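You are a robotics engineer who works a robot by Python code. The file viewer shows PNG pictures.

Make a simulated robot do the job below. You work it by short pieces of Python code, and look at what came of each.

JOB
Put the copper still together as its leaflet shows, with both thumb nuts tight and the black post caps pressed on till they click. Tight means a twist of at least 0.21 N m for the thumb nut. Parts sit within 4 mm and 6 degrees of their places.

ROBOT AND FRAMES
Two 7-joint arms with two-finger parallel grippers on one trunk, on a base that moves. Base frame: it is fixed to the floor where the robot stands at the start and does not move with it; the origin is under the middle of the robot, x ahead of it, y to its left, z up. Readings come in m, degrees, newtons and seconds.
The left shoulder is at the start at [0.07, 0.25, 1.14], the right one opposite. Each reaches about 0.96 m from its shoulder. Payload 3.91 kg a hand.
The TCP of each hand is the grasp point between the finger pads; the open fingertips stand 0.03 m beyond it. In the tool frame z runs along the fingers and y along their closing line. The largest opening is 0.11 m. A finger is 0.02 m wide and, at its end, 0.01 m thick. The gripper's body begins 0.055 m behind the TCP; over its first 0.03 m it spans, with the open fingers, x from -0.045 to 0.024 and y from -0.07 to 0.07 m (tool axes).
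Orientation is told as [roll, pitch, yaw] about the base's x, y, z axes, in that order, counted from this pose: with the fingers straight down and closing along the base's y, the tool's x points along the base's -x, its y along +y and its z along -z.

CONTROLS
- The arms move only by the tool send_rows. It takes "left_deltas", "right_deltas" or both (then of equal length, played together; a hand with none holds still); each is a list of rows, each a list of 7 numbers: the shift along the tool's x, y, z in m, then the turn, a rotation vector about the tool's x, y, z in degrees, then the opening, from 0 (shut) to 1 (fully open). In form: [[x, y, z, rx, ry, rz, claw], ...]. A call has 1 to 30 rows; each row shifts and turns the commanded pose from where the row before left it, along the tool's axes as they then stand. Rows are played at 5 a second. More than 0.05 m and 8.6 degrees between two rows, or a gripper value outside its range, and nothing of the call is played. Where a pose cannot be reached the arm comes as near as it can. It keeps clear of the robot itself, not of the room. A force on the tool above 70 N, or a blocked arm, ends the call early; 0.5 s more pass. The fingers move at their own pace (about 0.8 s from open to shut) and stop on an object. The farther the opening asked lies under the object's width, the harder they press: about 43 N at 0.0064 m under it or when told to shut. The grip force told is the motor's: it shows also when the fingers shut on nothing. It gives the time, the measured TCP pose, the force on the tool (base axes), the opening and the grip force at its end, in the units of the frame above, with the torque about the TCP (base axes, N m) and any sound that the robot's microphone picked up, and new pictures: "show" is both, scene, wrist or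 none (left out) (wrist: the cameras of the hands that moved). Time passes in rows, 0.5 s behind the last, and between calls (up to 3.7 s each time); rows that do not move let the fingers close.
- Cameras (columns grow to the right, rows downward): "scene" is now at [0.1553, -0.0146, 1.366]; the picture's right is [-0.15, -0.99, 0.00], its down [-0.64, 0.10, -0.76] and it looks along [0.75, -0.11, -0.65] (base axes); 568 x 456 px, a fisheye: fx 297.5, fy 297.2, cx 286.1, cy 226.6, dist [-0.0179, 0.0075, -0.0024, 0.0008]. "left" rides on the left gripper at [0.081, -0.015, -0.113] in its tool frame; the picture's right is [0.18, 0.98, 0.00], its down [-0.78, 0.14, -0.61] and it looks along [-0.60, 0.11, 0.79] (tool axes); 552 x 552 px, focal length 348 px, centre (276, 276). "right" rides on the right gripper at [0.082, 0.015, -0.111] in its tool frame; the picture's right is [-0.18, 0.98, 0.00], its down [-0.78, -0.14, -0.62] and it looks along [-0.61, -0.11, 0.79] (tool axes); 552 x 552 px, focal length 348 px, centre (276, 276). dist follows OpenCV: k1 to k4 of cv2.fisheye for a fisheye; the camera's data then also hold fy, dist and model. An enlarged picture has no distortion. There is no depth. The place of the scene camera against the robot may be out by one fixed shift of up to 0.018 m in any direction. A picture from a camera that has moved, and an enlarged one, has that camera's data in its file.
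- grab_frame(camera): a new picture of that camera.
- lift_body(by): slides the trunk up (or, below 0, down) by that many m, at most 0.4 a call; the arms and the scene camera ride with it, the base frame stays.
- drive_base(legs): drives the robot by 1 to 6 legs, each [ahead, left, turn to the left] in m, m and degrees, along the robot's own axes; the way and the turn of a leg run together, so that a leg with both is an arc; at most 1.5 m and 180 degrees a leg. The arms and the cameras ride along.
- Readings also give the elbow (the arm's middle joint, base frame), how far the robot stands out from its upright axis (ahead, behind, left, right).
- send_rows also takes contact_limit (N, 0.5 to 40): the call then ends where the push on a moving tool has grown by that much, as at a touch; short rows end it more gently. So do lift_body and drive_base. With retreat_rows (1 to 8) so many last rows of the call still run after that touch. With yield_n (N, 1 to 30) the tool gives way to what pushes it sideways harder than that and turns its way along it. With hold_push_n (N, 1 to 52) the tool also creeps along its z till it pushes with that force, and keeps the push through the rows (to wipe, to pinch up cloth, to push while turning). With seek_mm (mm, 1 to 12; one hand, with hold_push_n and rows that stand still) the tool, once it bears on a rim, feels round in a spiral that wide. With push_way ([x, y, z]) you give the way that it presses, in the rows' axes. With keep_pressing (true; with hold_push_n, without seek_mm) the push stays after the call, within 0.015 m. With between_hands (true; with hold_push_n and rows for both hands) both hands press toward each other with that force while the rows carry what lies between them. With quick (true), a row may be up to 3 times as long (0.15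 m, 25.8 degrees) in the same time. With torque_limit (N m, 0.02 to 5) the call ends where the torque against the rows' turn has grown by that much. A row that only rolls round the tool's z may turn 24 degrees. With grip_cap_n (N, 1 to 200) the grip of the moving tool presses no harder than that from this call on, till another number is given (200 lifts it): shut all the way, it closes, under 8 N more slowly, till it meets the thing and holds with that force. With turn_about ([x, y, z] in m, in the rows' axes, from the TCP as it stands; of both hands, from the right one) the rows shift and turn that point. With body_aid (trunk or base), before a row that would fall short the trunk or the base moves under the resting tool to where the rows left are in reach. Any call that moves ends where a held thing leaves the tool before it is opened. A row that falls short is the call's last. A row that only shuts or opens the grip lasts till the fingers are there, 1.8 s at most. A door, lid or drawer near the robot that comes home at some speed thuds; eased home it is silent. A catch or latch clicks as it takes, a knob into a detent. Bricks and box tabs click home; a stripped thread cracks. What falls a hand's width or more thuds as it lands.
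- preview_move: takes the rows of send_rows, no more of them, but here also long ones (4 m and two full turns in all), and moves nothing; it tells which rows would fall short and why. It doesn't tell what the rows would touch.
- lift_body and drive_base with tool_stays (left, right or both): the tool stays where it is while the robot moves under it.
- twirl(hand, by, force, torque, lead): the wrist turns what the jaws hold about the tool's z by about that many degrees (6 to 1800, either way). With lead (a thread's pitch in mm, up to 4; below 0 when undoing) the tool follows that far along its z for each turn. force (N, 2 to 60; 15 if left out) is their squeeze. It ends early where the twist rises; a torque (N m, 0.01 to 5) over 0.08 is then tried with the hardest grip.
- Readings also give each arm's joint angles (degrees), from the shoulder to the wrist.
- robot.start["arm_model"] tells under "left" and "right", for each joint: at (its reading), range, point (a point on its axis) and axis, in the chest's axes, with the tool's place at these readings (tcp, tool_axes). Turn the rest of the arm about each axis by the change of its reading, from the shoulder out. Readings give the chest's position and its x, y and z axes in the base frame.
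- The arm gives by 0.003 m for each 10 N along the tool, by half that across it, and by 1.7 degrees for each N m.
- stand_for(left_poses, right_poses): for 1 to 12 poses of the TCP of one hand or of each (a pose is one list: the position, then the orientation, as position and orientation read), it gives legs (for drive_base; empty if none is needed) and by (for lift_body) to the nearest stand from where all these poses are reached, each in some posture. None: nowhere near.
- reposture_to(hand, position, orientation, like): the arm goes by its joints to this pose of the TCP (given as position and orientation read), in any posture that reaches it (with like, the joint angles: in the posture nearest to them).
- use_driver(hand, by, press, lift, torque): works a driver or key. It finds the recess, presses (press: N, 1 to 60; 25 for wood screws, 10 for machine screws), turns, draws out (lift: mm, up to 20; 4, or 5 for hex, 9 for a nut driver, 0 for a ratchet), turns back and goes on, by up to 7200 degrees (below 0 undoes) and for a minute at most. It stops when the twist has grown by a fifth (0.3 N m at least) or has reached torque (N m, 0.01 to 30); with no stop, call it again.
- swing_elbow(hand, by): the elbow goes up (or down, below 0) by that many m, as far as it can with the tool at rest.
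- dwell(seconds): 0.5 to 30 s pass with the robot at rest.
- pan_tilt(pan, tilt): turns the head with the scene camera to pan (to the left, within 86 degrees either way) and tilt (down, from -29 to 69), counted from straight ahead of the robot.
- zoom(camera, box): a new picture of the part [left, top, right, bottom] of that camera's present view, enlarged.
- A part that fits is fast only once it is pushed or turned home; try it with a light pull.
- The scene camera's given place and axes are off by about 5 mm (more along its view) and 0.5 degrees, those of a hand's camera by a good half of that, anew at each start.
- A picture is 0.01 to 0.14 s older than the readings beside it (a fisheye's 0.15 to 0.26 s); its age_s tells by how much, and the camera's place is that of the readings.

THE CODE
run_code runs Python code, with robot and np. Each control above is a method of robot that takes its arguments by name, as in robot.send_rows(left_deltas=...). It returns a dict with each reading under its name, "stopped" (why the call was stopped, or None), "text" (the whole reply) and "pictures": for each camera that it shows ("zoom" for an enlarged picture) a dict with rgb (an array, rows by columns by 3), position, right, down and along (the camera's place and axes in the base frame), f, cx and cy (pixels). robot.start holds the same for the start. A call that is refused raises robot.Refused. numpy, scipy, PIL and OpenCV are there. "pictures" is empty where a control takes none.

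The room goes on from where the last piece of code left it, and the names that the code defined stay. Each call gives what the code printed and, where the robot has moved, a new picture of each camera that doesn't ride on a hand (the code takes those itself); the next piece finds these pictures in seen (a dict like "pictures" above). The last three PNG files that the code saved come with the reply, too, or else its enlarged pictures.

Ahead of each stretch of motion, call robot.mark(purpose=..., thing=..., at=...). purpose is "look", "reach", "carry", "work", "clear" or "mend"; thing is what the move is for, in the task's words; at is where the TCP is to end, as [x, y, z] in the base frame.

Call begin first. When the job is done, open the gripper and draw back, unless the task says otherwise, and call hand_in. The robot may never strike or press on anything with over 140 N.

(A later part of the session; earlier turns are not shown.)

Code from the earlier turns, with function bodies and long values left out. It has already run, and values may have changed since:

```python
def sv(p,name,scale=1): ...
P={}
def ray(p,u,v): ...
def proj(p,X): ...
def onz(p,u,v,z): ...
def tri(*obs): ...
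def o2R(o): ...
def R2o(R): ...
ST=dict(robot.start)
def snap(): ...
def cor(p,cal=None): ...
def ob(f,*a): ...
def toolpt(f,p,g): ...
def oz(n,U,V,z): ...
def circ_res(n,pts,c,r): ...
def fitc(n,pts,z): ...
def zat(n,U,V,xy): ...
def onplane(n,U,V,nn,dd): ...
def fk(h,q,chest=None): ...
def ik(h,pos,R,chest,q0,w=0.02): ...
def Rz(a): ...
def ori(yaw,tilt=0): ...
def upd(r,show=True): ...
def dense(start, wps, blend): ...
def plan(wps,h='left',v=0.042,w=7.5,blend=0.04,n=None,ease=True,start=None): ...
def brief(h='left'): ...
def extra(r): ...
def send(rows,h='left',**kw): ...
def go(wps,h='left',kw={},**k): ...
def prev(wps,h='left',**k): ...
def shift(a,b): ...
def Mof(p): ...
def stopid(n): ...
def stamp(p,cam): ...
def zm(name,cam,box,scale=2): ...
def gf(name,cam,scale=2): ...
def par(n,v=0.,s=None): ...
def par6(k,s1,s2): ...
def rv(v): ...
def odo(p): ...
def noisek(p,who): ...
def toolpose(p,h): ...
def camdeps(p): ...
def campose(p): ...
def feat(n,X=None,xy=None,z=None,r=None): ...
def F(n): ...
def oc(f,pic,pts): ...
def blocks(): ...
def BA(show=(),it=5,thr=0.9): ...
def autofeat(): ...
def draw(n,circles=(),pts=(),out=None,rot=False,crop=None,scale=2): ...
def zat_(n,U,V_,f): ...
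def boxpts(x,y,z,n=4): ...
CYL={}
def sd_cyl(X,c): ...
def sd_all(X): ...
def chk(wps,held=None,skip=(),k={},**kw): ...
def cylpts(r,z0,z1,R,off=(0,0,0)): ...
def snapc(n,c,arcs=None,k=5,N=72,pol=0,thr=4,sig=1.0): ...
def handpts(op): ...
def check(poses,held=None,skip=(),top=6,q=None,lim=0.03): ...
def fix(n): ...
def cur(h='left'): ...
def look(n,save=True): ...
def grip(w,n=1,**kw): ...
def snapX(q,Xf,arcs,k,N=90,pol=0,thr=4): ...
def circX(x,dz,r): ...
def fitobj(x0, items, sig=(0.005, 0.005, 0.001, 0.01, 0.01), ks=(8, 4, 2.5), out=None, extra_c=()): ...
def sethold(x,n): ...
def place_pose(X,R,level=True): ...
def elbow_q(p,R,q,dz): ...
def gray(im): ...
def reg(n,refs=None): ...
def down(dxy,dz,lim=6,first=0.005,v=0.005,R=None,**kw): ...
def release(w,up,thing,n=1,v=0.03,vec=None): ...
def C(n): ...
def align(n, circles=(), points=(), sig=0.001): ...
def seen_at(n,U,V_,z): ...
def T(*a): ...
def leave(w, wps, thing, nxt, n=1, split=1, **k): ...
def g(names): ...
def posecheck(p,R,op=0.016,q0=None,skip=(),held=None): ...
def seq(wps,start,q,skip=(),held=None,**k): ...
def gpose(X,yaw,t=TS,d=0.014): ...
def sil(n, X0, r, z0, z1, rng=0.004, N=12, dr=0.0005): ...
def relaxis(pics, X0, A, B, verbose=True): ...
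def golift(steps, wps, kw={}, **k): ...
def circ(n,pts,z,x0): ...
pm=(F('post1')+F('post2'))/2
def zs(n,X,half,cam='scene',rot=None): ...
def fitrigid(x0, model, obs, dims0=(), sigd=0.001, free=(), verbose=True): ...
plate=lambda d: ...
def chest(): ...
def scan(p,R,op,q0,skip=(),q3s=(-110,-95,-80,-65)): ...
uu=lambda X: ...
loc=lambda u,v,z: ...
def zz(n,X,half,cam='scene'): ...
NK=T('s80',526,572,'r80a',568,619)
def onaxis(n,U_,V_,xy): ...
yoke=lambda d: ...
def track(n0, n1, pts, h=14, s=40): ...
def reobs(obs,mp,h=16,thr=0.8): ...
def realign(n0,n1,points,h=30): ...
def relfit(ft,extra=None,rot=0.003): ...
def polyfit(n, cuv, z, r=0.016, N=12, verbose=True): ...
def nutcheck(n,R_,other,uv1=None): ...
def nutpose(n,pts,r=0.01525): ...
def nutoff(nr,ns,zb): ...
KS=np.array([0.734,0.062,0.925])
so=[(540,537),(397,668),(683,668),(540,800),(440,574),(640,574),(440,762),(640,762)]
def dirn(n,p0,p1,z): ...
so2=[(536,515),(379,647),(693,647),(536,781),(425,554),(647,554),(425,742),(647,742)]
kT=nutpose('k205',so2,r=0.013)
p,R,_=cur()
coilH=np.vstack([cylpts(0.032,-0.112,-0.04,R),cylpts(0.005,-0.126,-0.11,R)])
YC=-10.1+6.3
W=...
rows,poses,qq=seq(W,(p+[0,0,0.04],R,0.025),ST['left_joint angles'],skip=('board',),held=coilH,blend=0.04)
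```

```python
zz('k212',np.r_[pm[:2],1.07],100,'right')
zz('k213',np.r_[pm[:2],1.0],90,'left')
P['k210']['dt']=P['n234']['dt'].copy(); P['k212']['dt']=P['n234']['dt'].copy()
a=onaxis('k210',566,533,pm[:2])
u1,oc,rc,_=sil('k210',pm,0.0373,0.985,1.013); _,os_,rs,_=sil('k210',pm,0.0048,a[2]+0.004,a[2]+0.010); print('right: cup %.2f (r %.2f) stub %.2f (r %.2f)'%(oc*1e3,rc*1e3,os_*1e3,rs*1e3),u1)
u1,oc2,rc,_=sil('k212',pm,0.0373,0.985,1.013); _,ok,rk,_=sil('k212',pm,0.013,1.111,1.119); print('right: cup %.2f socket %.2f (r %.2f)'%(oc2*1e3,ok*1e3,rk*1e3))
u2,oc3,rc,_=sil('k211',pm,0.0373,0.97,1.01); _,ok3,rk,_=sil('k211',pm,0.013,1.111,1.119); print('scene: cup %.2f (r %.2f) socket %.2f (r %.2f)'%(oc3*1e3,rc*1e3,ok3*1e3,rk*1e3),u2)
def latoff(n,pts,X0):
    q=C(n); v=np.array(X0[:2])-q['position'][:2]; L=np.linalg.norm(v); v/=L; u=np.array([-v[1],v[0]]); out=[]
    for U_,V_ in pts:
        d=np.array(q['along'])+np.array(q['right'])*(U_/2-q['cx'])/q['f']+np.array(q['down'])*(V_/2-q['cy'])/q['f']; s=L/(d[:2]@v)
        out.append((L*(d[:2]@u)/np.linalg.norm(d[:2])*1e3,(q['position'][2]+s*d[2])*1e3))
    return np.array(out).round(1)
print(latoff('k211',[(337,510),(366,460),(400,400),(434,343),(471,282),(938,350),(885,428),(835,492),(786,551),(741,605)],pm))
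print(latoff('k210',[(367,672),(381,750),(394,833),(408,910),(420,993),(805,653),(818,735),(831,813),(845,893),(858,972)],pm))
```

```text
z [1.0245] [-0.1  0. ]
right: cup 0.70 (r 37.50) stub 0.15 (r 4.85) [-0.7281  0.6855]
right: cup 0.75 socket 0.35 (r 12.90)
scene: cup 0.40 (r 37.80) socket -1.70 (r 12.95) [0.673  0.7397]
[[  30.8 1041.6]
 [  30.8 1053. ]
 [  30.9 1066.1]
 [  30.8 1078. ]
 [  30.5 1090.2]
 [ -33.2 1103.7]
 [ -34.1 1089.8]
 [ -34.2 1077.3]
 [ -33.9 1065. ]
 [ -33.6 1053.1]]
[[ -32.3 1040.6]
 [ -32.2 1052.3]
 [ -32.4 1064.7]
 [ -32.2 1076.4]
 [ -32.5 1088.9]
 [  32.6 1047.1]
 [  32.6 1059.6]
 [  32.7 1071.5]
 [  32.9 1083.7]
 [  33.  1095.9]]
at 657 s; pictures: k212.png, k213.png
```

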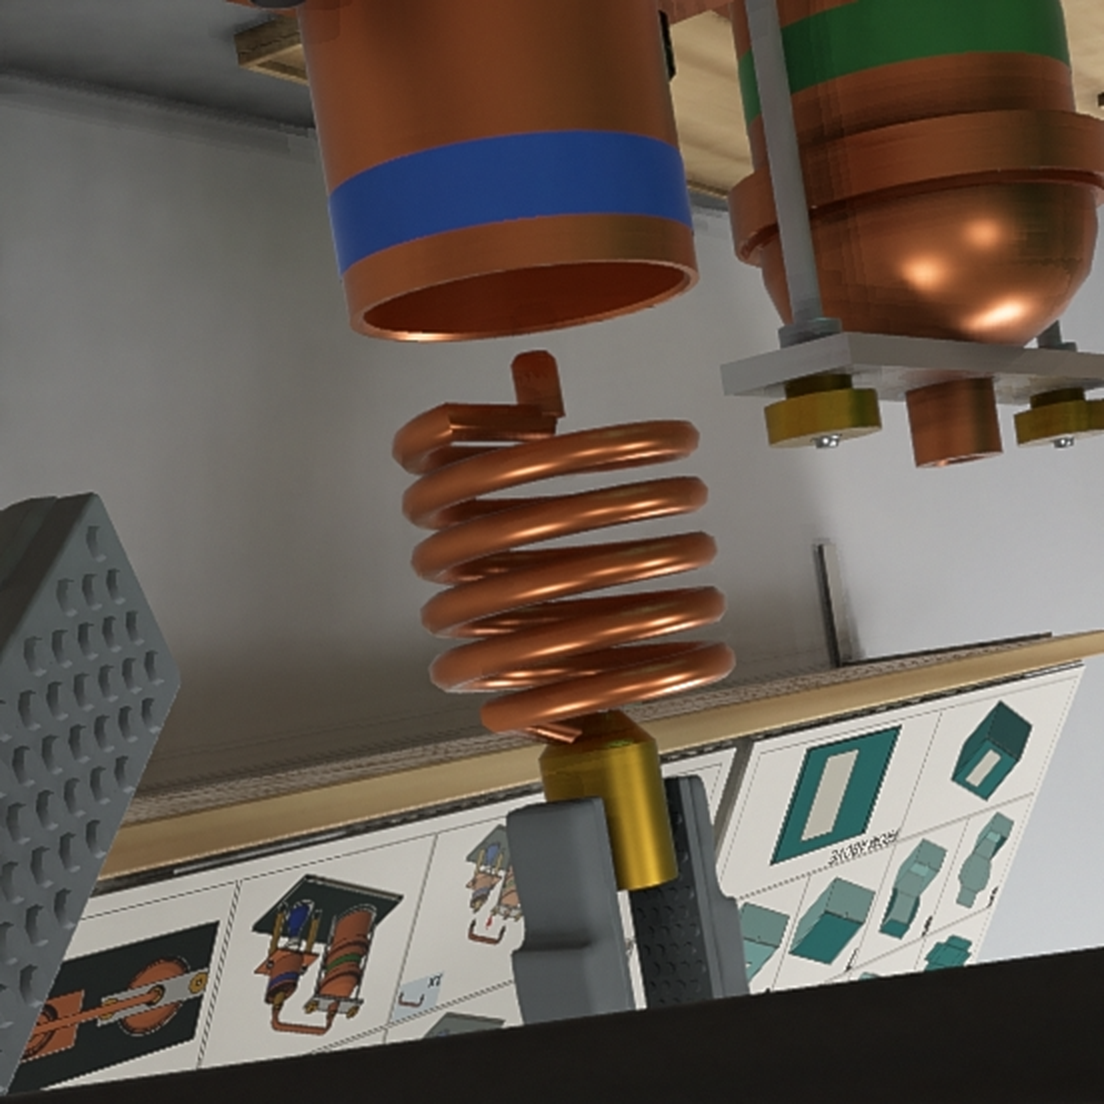

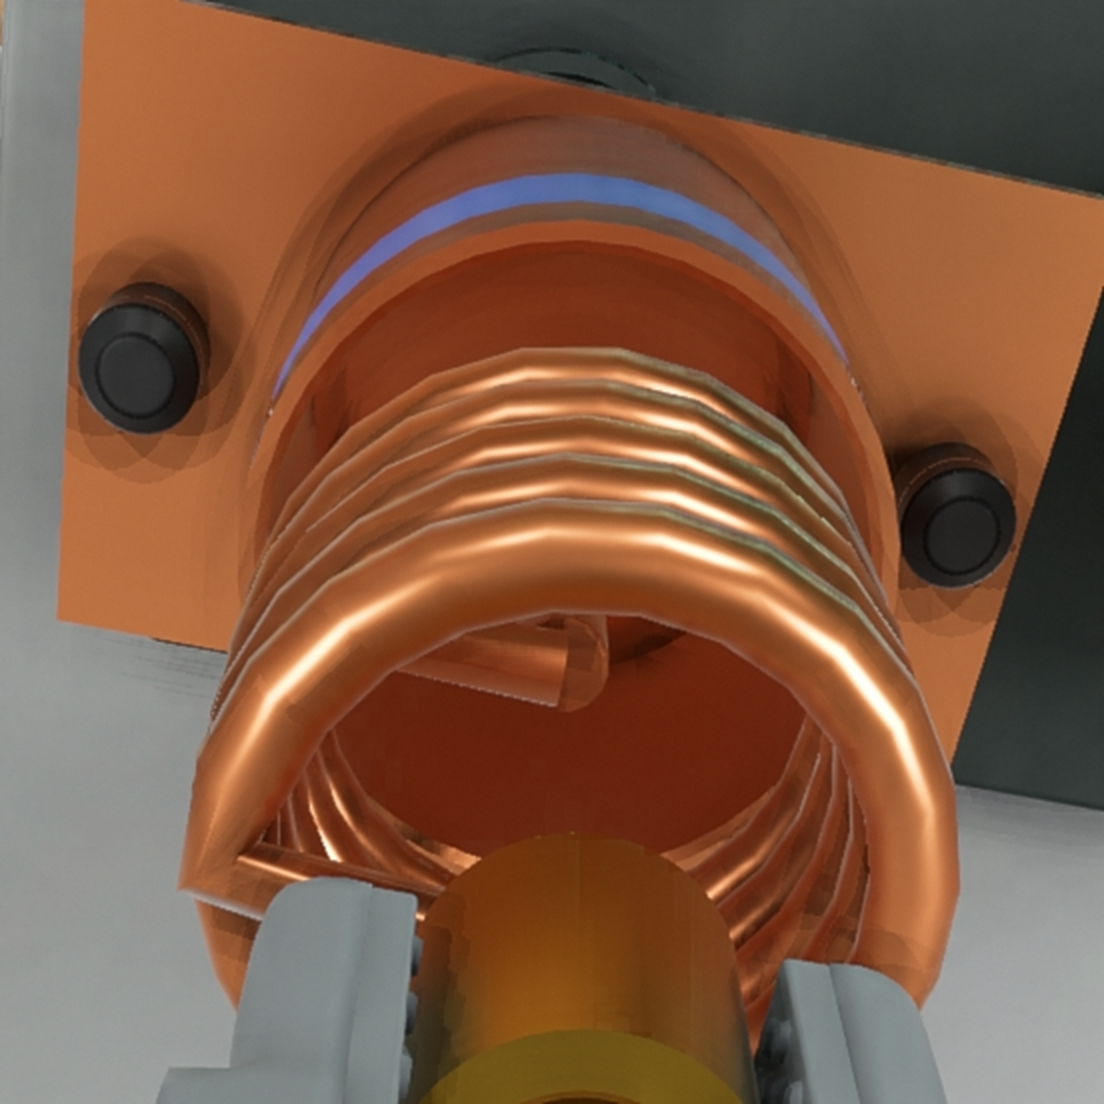

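```python
t,Re=toolpose(P['k213'],'left')
c=circ('k213',[(575,221),(450,245),(700,246),(350,312),(800,325),(275,425),(868,425),(243,530),(895,530)],1.015,[0.63,-0.4166,0.037]); print('hand cam move',((c[:2]-(t+Re@[0,0,0.125])[:2])*1e3).round(1))
p,R,_=cur()
go([(p+[0.0009,0.0015,-0.01],ori(YC)),(p+[0.0009,0.0015,-0.07],ori(YC))],v=0.005,blend=0.001,ease=False,kw=dict(contact_limit=4))
look('k214',False)
zz('k215',np.r_[pm[:2],1.02],70,'right')
zz('k216',np.r_[pm[:2],1.01],40)
zz('k217',np.r_[pm[:2],1.0],130,'left')
```

```text
circ k213 1.015 [ 0.629  -0.4149  0.0367] [ 0.1  0.1  0.3 -0.  -0.4 -0.4 -0.1  0.2  0.2]
hand cam move [-0.2  0.7]
   >> left joints allow a turn about the tool's z of: [90.0, -290.0]
t 660.2 stop None | left [0.6292, -0.4151, 1.0847] [0.2, -0.4, -3.6] F [0.8, 0.4, -1.8] T [0.0, 0.02, -0.02] op 0.0252 gf 42.6 
   q [116.7, 4.1, -93.9, 82.2, -63.7, 91.9, -81.1] elb [0.6888, -0.0482, 1.2557] chest z 1.075
   err mm [-0.3 -1.   4.5] deg [ 0.17 -0.41  0.2 ] 15 rows
  est [ 0.6306 -0.4154  1.0828] [ 0.07 -0.26 -3.65] reading-est mm [-1.4  0.3  1.9]
at 660 s; pictures: scene, k215.png, k216.png, k217.png
```

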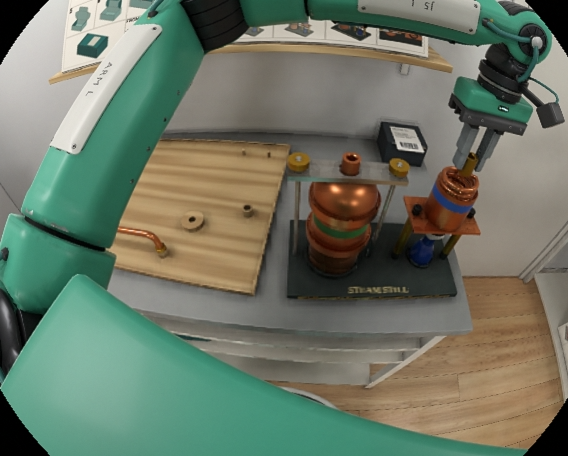

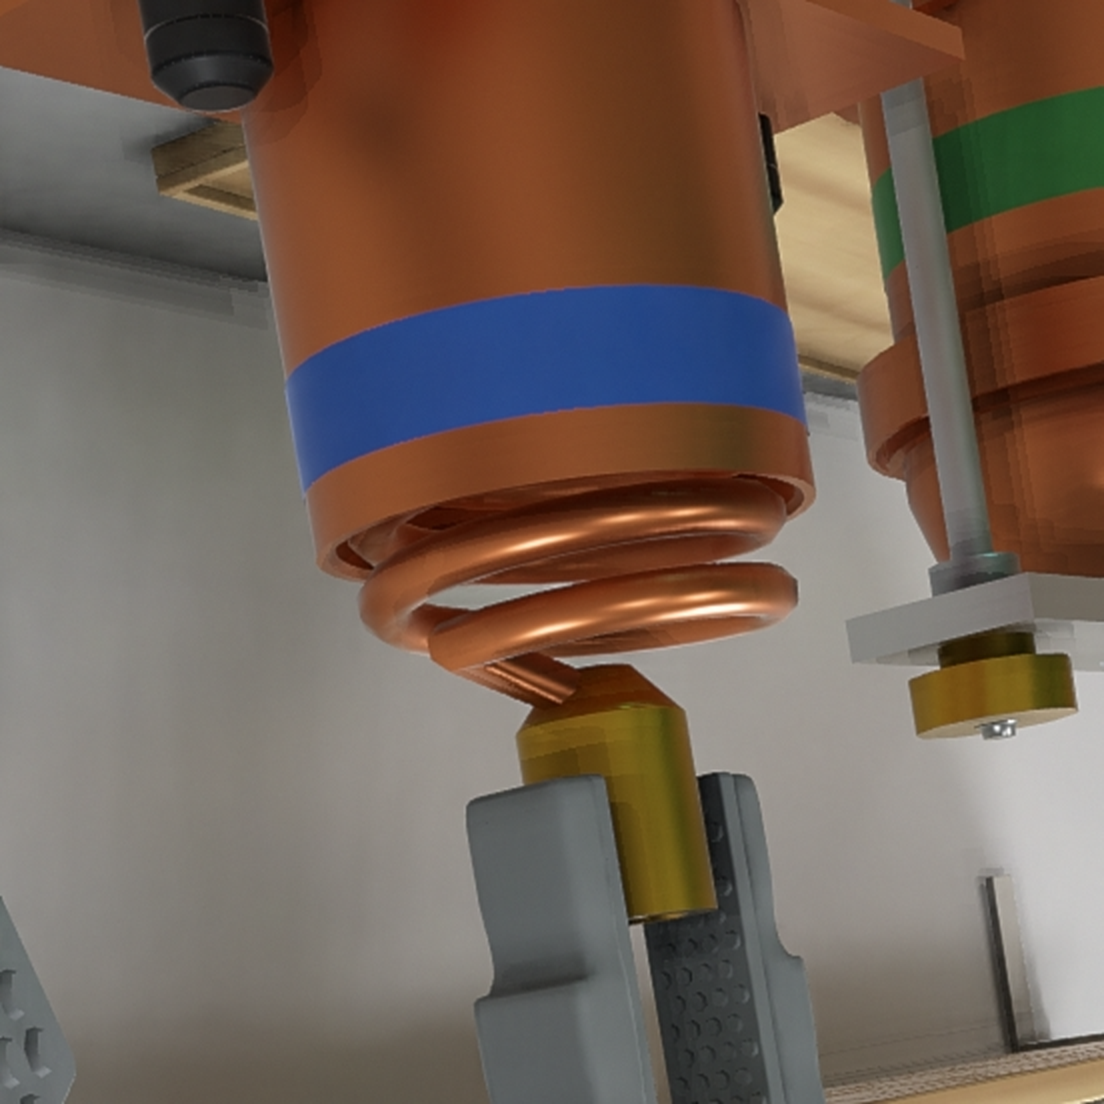

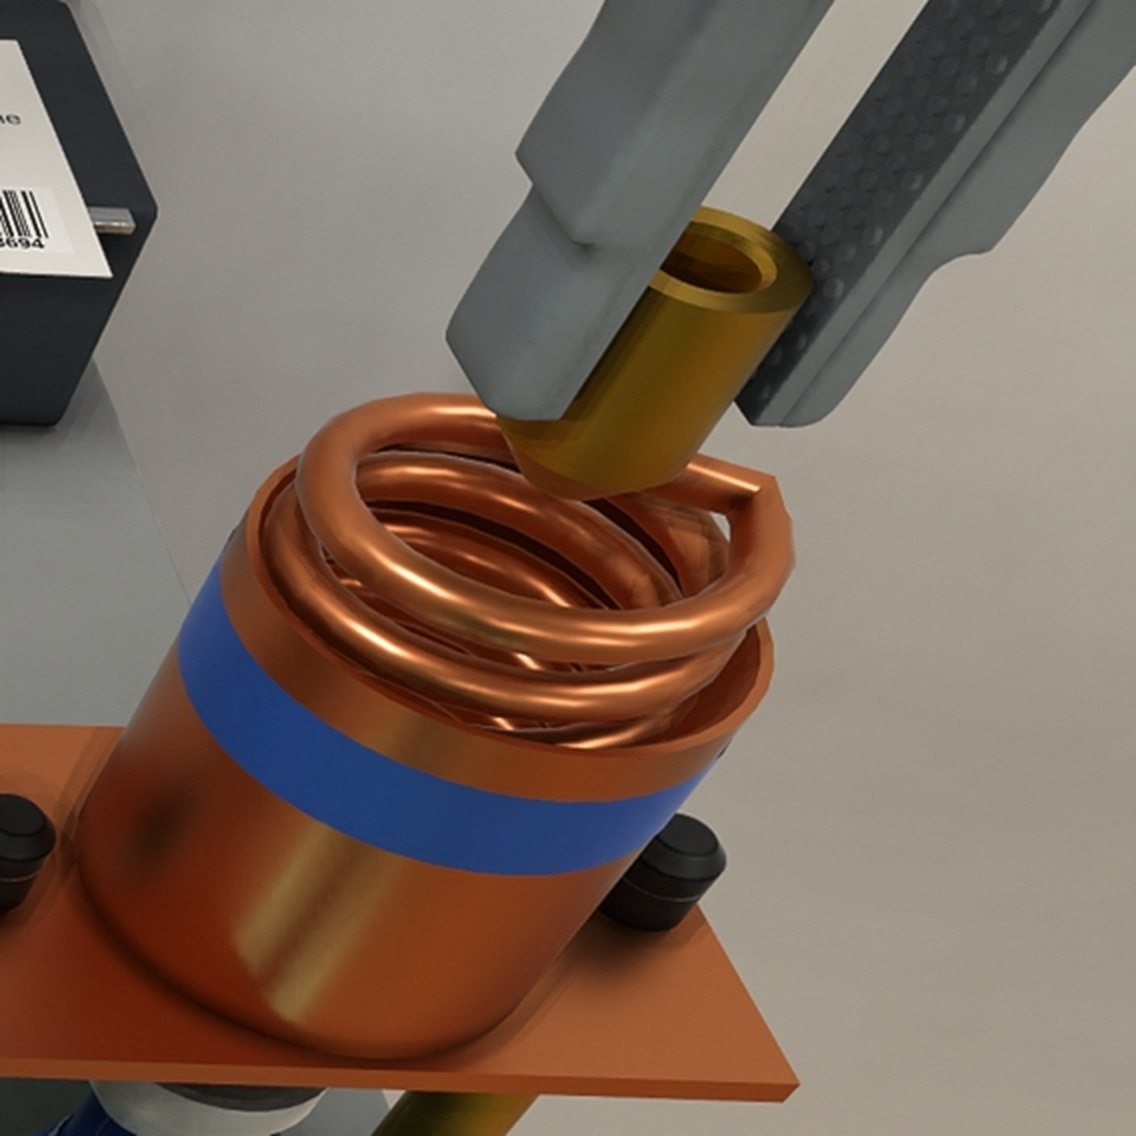

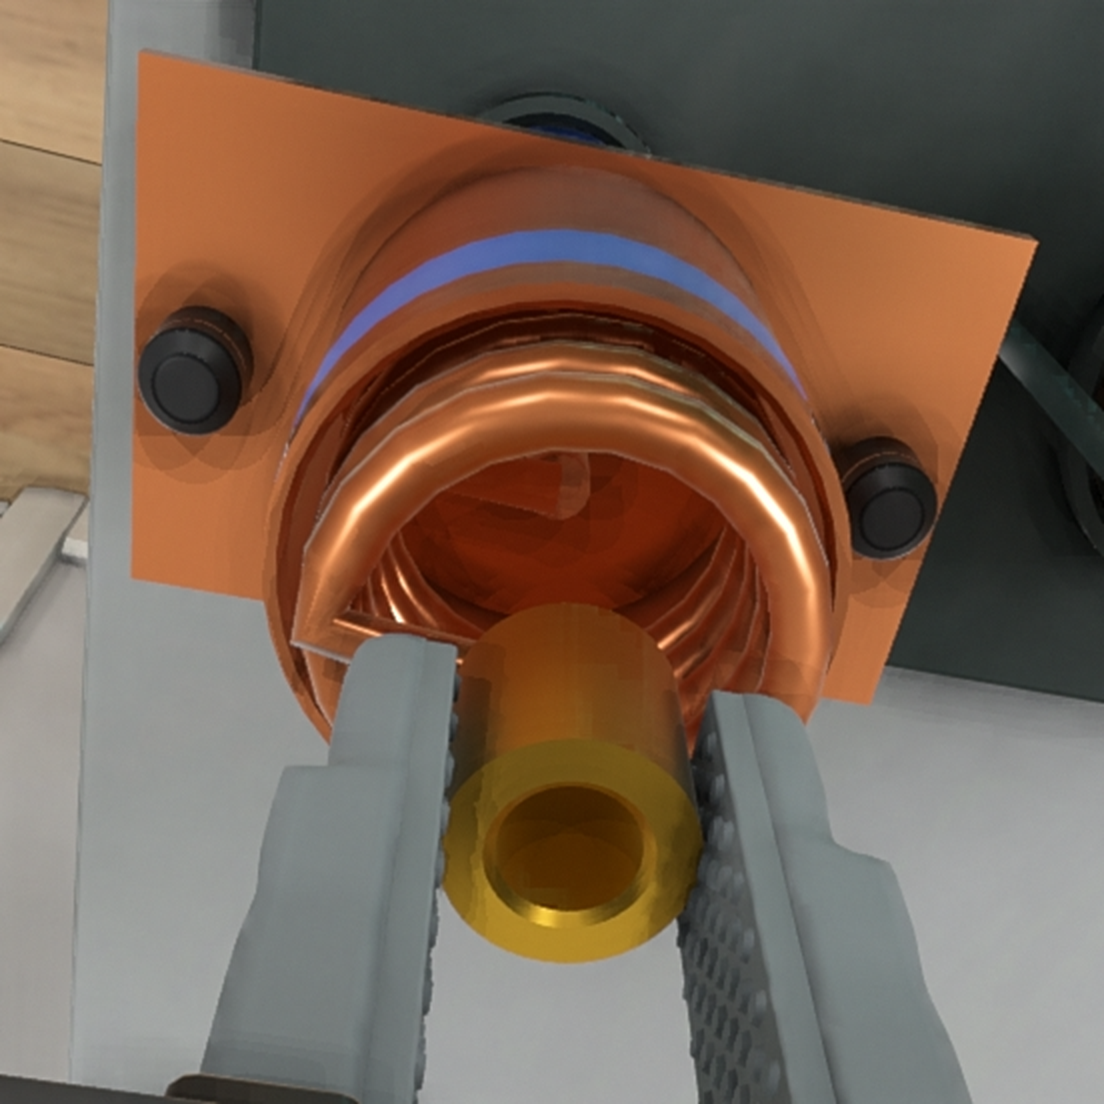

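```python
P['k215']['dt']=P['n234']['dt'].copy()
u1,oc,rc,_=sil('k215',pm,0.0373,0.975,1.013); _,ok,rk,_=sil('k215',pm,0.013,1.0445,1.050); print('right: cup %.2f socket %.2f (r %.2f)'%(oc*1e3,ok*1e3,rk*1e3))
u2,oc3,rc,_=sil('k216',pm,0.0373,0.97,1.01); print('scene cup %.2f (r %.2f)'%(oc3*1e3,rc*1e3))
print(latoff('k216',[(303,460),(792,560),(250,505),(770,680),(690,465),(733,400)],pm))
print(latoff('k215',[(359,605),(798,590),(318,560),(816,490)],pm))
t,Re=toolpose(P['k217'],'left')
c=circ('k217',[(560,282),(450,302),(680,308),(360,362),(765,372),(295,450),(822,450),(264,570),(851,560),(275,650),(315,730)],1.015,[0.63,-0.4166,0.037]); print('hand cam move',((c[:2]-(t+Re@[0,0,0.125])[:2])*1e3).round(1),((c[:2]-(t+Re@[0,0,0.065])[:2])*1e3).round(1))
```

```text
right: cup 0.60 socket 0.60 (r 12.85)
scene cup 0.45 (r 37.80)
[[  34.6 1021.3]
 [ -28.8 1036.6]
 [  38.2 1010.2]
 [ -36.1 1017.7]
 [ -10.9 1044.4]
 [ -10.6 1055.7]]
[[ -31.7 1020.6]
 [  33.  1027.4]
 [ -36.5 1013.3]
 [  38.  1013.1]]
  circ k217 1.015 [ 0.6303 -0.4162  0.0373] [ 0.4  0.4  0.3 -0.2 -0.4 -0.5 -0.3 -0.1  0.1  0.1  0.3]
hand cam move [-0.9 -0.9] [-0.6 -0.9]
at 660 s; pictures: none, as the robot has not moved
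```

```python
down([-0.0006,-0.0007],0.032,lim=5,first=0.004,v=0.004)
look('k218',False)
zz('k219',(pm+[0,0.09,0])*[1,1,0]+[0,0,1.03],110,'right')
zz('k220',np.r_[pm[:2],1.0],130,'left')
```

```text
>> left joints allow a turn about the tool's z of: [90.0, -280.0]
   >> stopped in row 8 (left hand): the force on the tool changed by as much as was asked; the commanded pose now lies on the row's line, as far along as the tool got
t 662.3 stop stopped in row 8 (left hand): the force on the tool changed by as much as was asked; the commanded pose now lies on the row's line, as far along as the tool got | left [0.629, -0.415, 1.0588] [0.0, -0.1, -3.6] F [-0.5, 0.7, -0.5] T [0.04, 0.06, -0.02] op 0.0252 gf 43.1 
   q [115.0, 4.3, -94.8, 83.8, -65.3, 90.1, -80.2] elb [0.6946, -0.0483, 1.2429] chest z 1.075
   err mm [-1.   1.1  8. ] deg [-0.06  0.17  0.05] 9 rows
  est [ 0.6307 -0.4155  1.0584] [ 0.09 -0.21 -3.68] reading-est mm [-1.7  0.5  0.4]
at 662 s; pictures: scene, k219.png, k220.png
```

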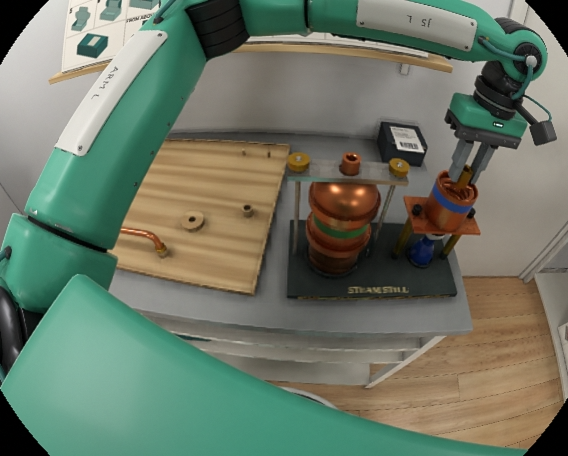

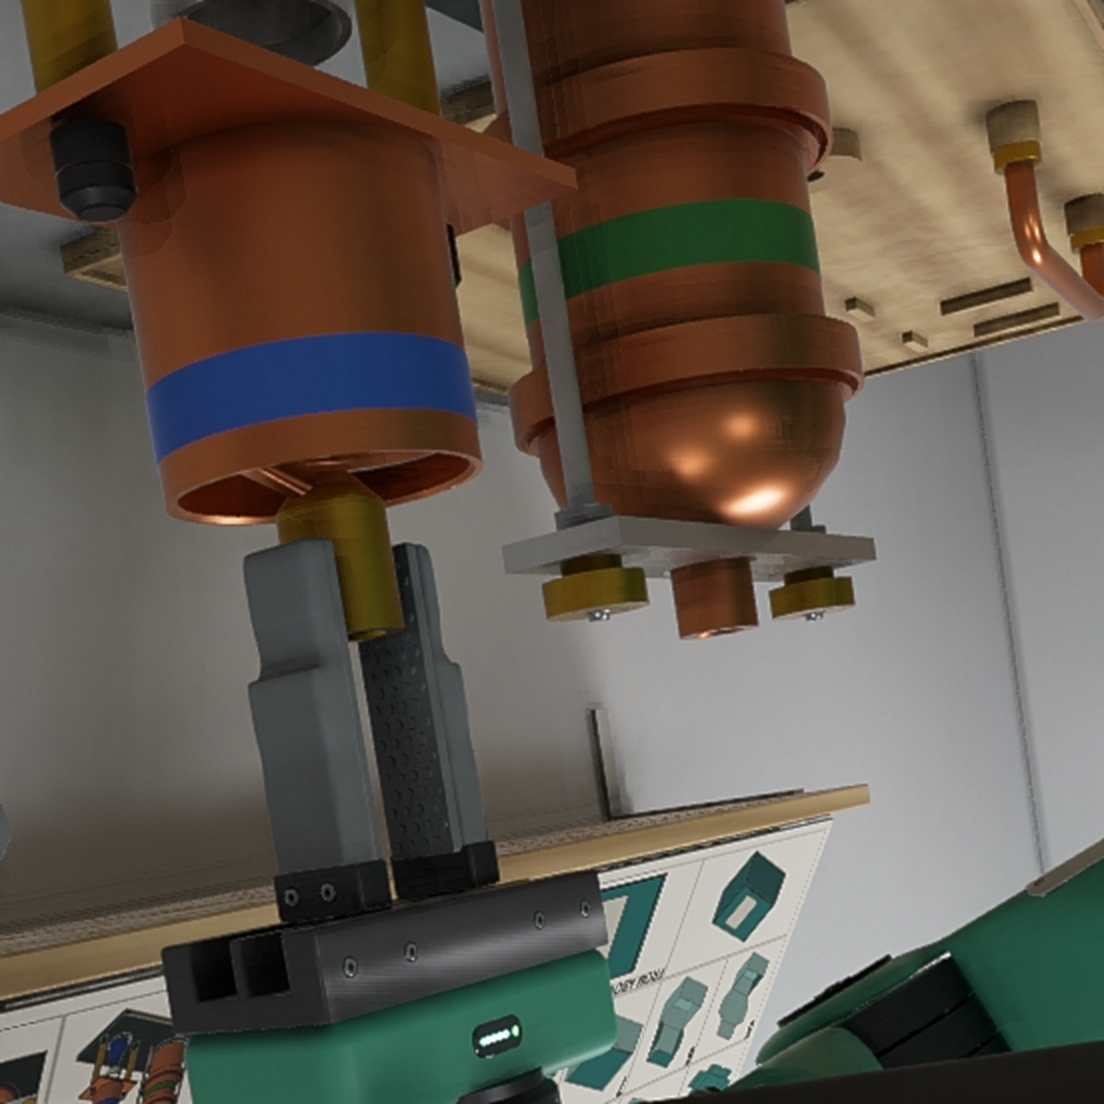

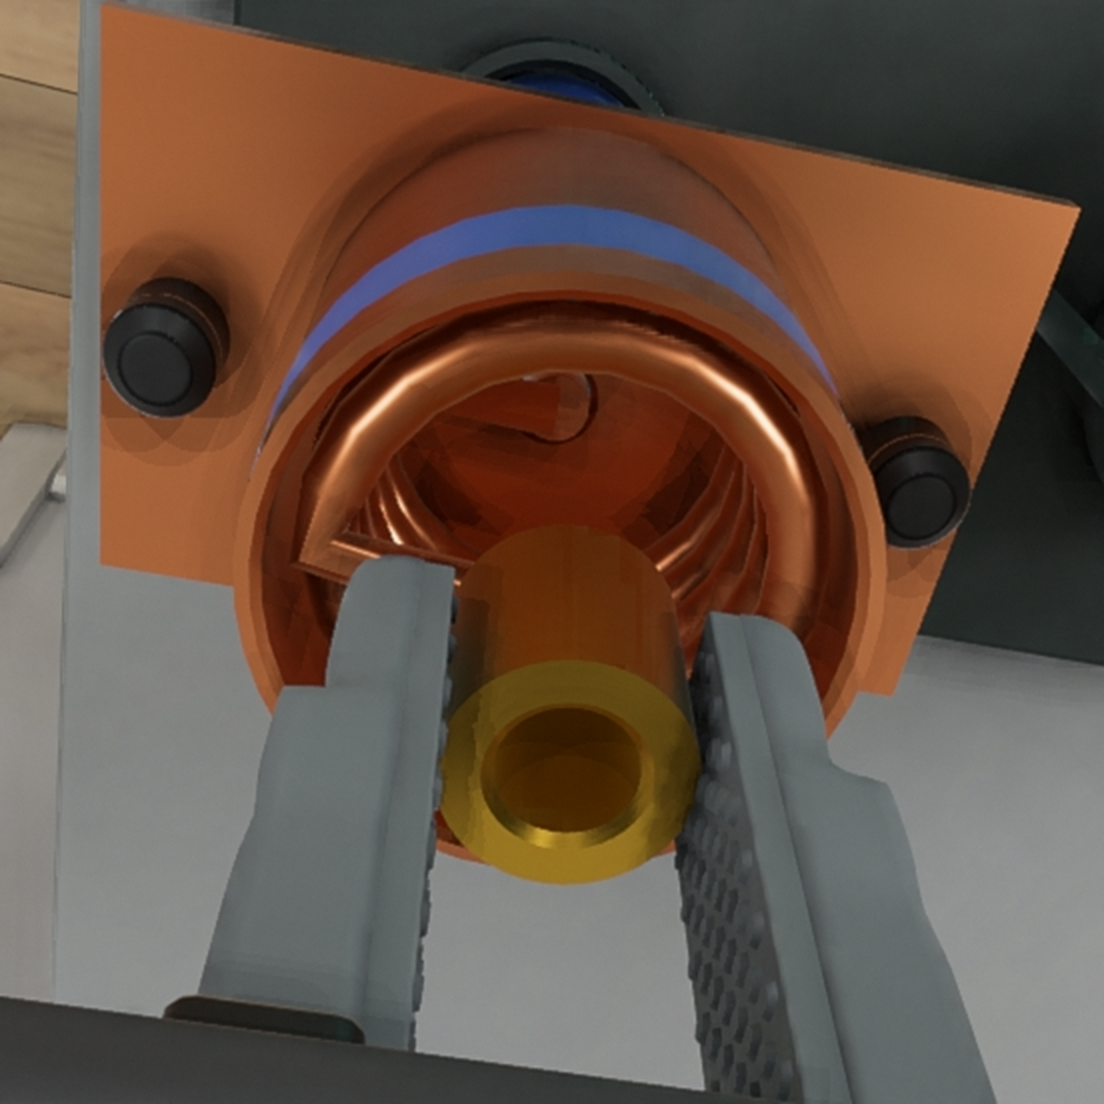

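```python
release(0.042,0.05,'coil',vec=[0,0.002,0.052],v=0.035)
look('k221',False)
zz('k222',np.r_[pm[:2],1.02],110,'left')
zz('k223',np.r_[pm[:2],1.02],70,'right')
zz('k224',np.r_[pm[:2],1.01],36)
```

```text
>> left joints allow a turn about the tool's z of: [90.0, -290.0]
t 664.0 stop None | left [0.6289, -0.412, 1.1118] [0.1, -0.1, -3.6] F [-0.3, 0.2, -0.3] T [-0.01, -0.03, 0.0] op 0.0422 gf 0.0 
   q [118.0, 4.0, -91.9, 80.1, -62.7, 94.9, -81.9] elb [0.6829, -0.043, 1.2601] chest z 1.075
  est [ 0.6302 -0.4125  1.1093] [ 0.16 -0.12 -3.72] reading-est mm [-1.3  0.5  2.5]
at 664 s; pictures: scene, k222.png, k223.png, k224.png
```

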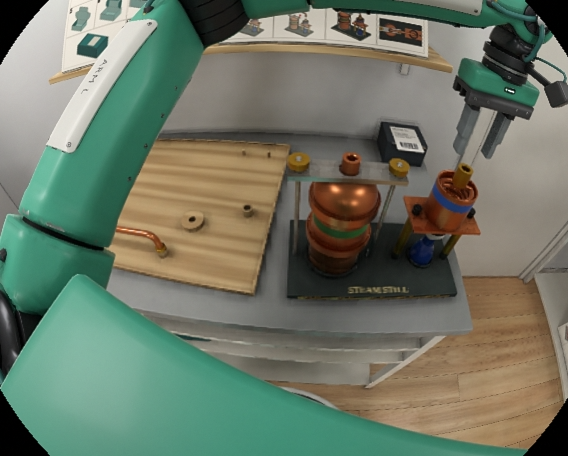

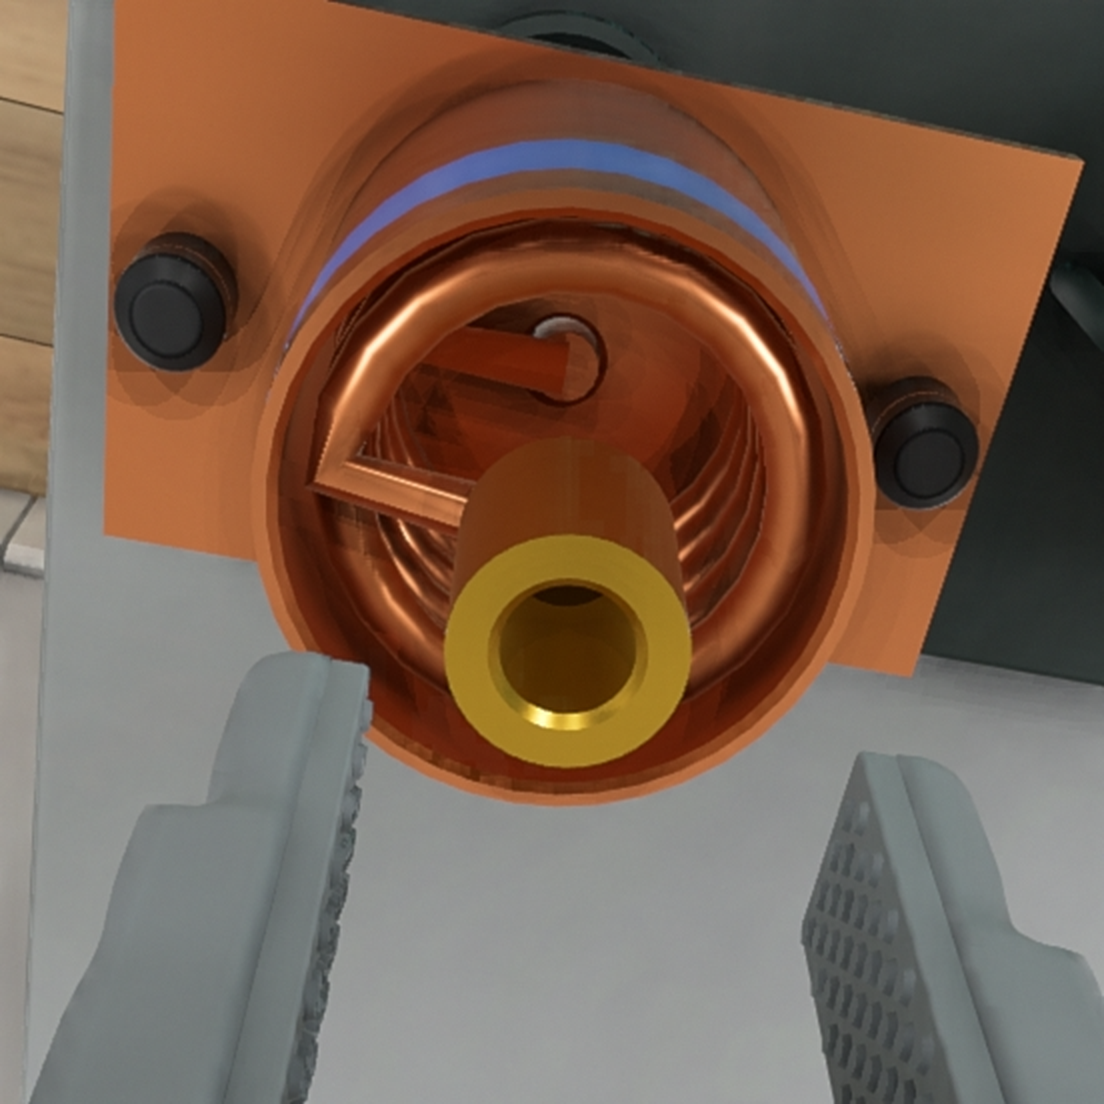

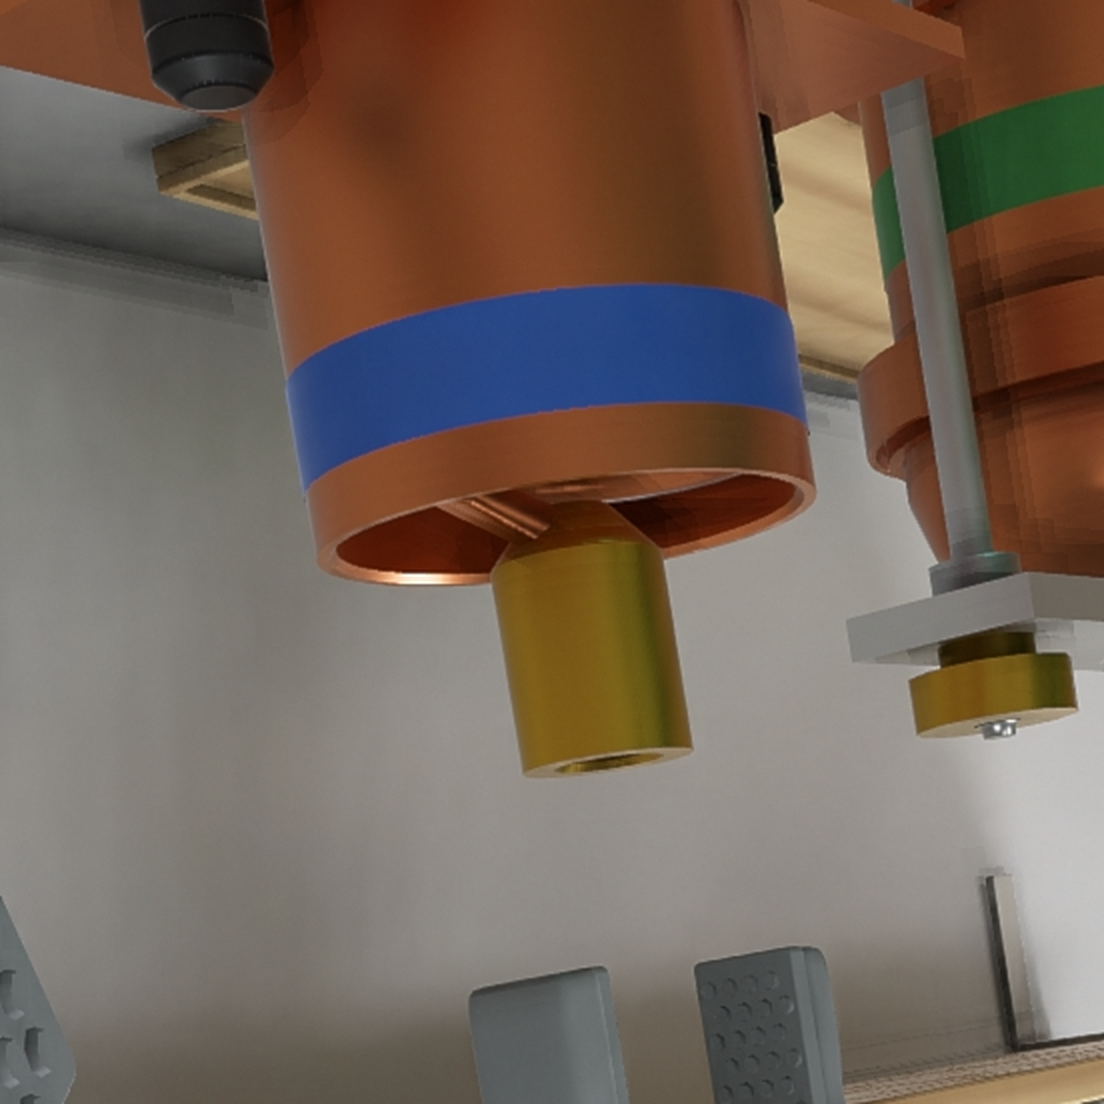

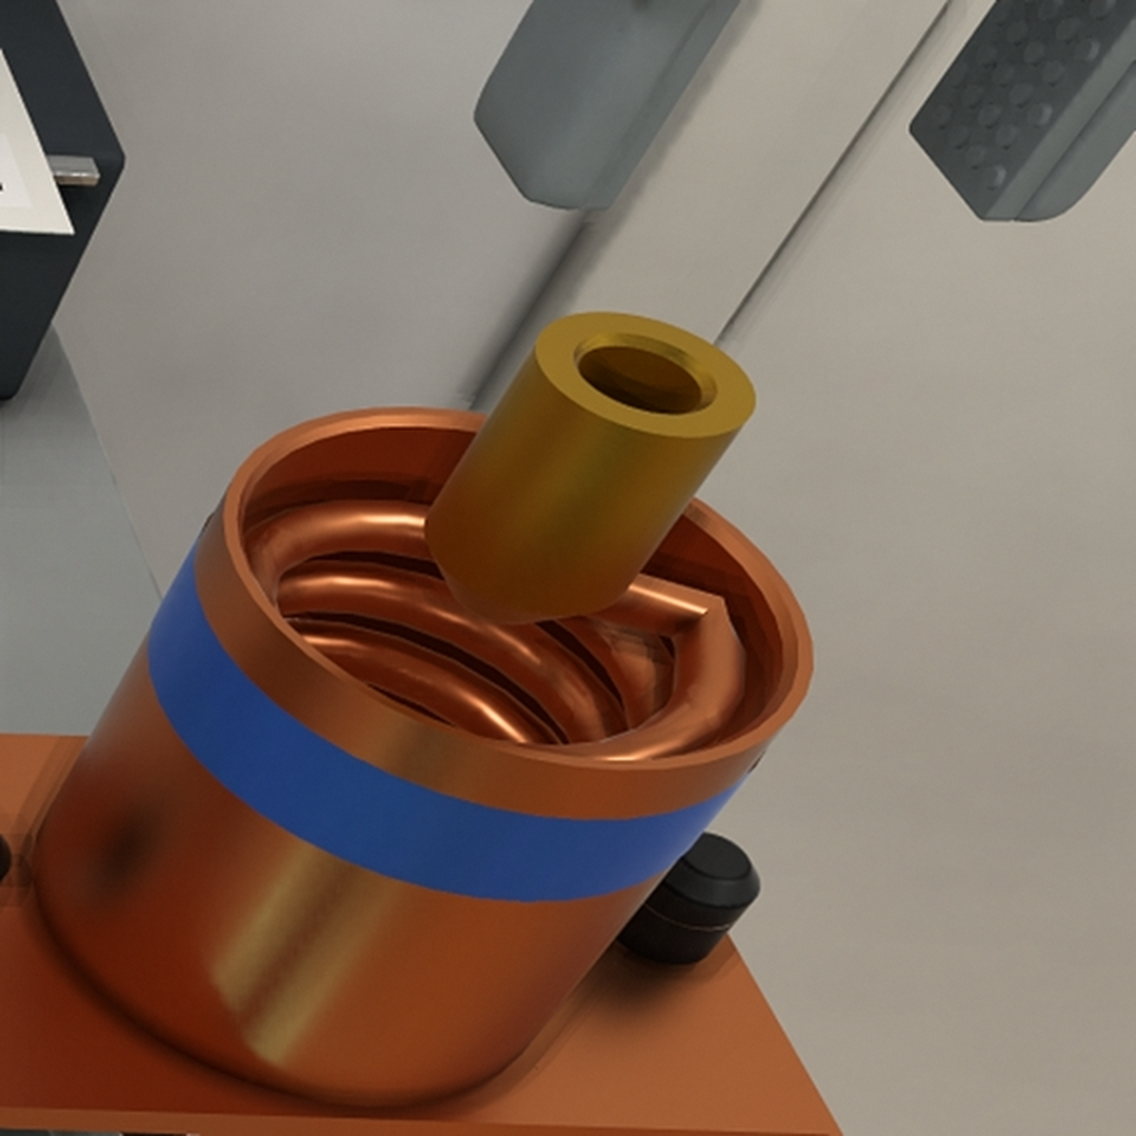

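```python
zz('p201',[0.636,-0.30,1.04],110,'right')
zz('p202',[0.637,-0.30,1.04],85)
print(NK)
print('bar',dirn('k222',(565,364),(425,343),0.949), 'caps',dirn('k222',(927,463),(165,319),0.9635))
```

```text
[ 0.6414 -0.2329  1.0499]
bar -91.26812795329789 caps -93.45942431399428
at 664 s; pictures: p201.png, p202.png
```

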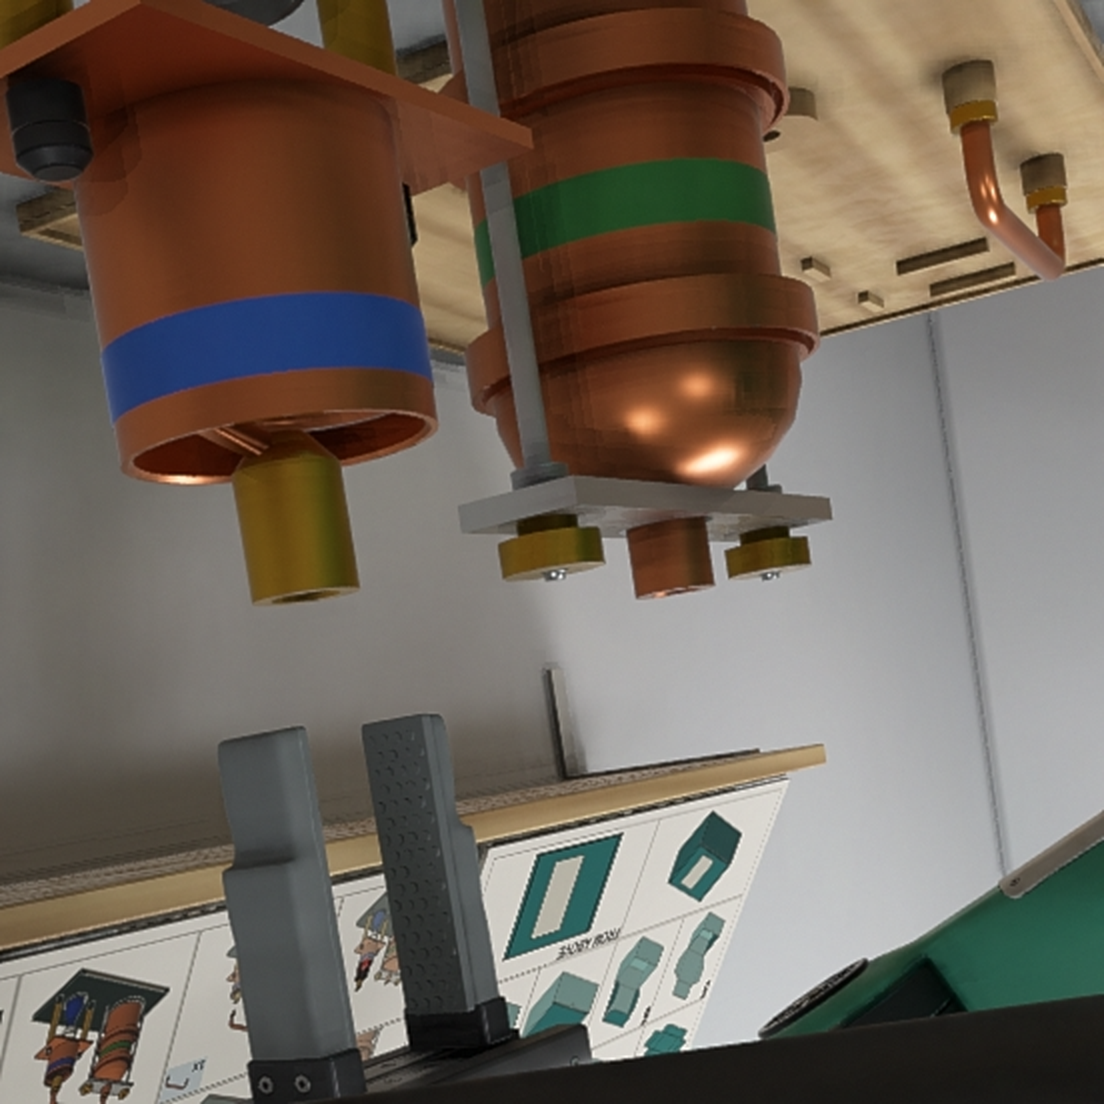

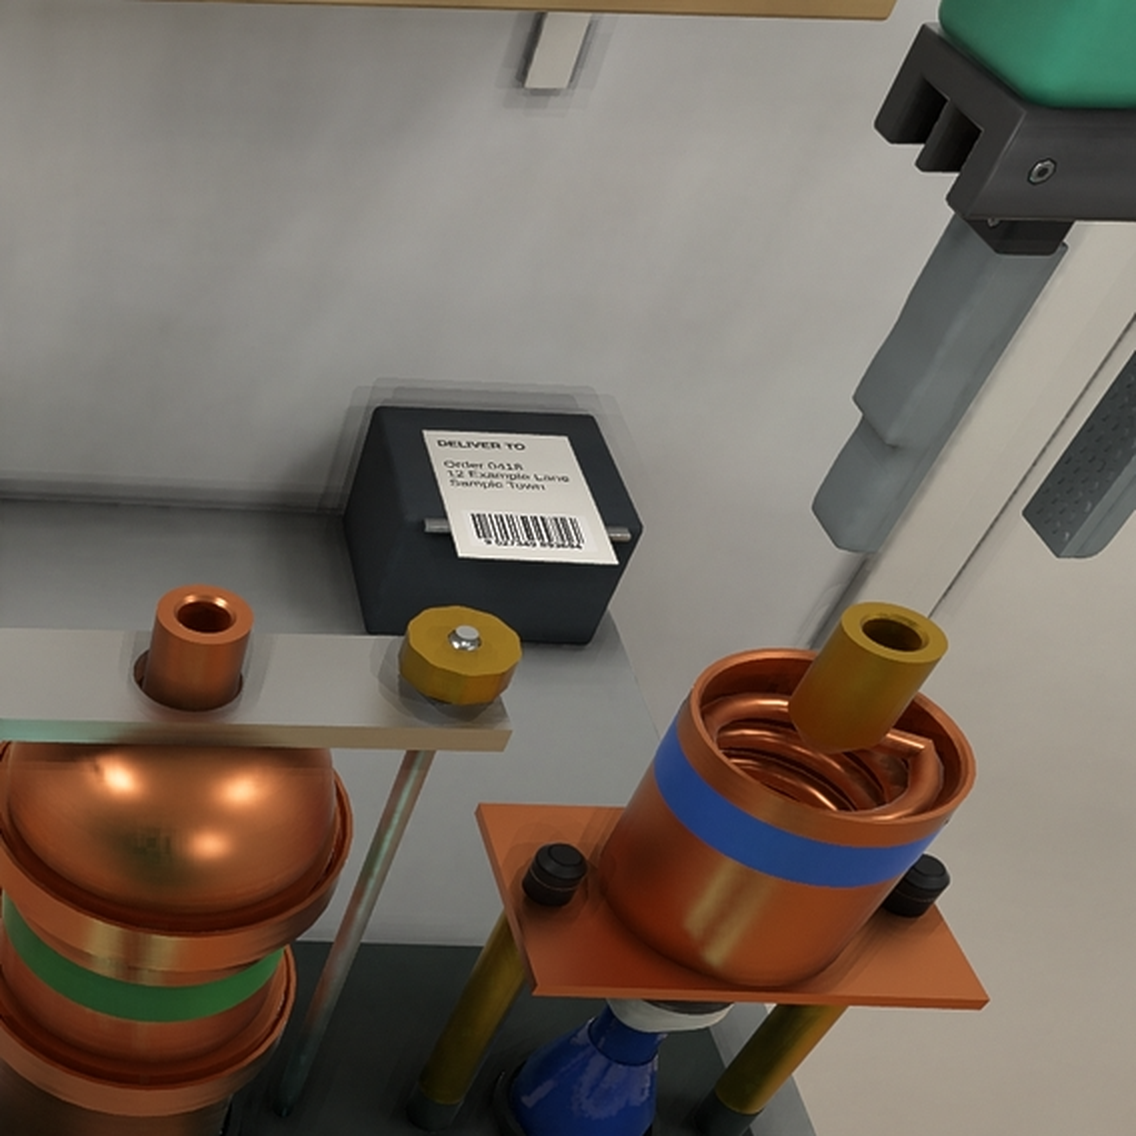

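```python
align('p201',points=[('rod2',557,579),('rod1',772,579)],sig=0.003)
align('p202',points=[('rod2',466,633)],sig=0.003)
SN=T('p201',676,591,'p202',205,612); SK=T('p201',305,595,'p202',894,632)
print('span',np.linalg.norm((SN-SK)[:2]),'yaw',np.degrees(np.arctan2(*(SN-SK)[1::-1])),'mid',(SN+SK)/2)
CYL['coilS']=[*SK[:2],0.013,1.0,1.05]
PA=np.array([0.6837,0.296]); PB=np.array([0.6527,0.1144]); PM=(PA+PB)/2; YP=np.degrees(np.arctan2(*(PA-PB)[::-1])); print(PM,YP)
p,R,_=cur()
W=[(np.array([0.636,-0.36,1.118]),ori(4),0.04),(np.array([0.65,-0.09,1.118]),ori(42),0.036),(np.r_[PM+[0,-0.01],0.975],ori(79),0.036),(np.r_[PM,0.925],ori(YP),0.036)]
rows,poses,qq=seq(W,(p,R,0.042),ST['left_joint angles'],blend=0.04)
print(robot.preview_move(left_deltas=rows[:30])['text'])
check([(np.r_[PM,0.878],ori(YP),0.036)],q=qq,skip=('pipe5','pipe6'))
```

```text
align p201 [ 0.6 -0.2 -2.3] rms 0.33
  align p202 [-0.5 -0.6 -0.2] rms 0.03
  tri [ 0.6416 -0.2321  1.0497] [0.3 0.3]
  tri [ 0.6303 -0.4164  1.0489] [0.2 0.2]
span 0.18471434431964445 yaw 86.5086831713452 mid [ 0.6359 -0.3243  1.0493]
[0.6682 0.2052] 80.31270890538894
  clear: [(('finger', 'pipe5'), 20, 18), (('finger', 'pipe6'), 20, 18), (('finger', 'pipe7'), 23, 18), (('finger', 'pipe4'), 23, 18), (('finger', 'coilS'), 31, 0), (('finger', 'pipe8'), 32, 18)] ik err 0.0 q [ 124.  108. -110.  135.  -88.  106.  -46.] elb [0.44 0.48 1.01]
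     n 19 min [ 118.    7. -110.   83.  -88.   93.  -79.] max [131. 108. -92. 135. -56. 110. -36.]
every row is in reach
  clear: [(('finger', 'pipe7'), 12, 0), (('finger', 'pipe4'), 12, 0), (('finger', 'pipe8'), 25, 0), (('finger', 'pipe3'), 25, 0)] ik err 0.0 q [ 121.  110. -116.  136.  -95.  100.  -47.] elb [0.43 0.48 1.01]
at 664 s; pictures: scene
```

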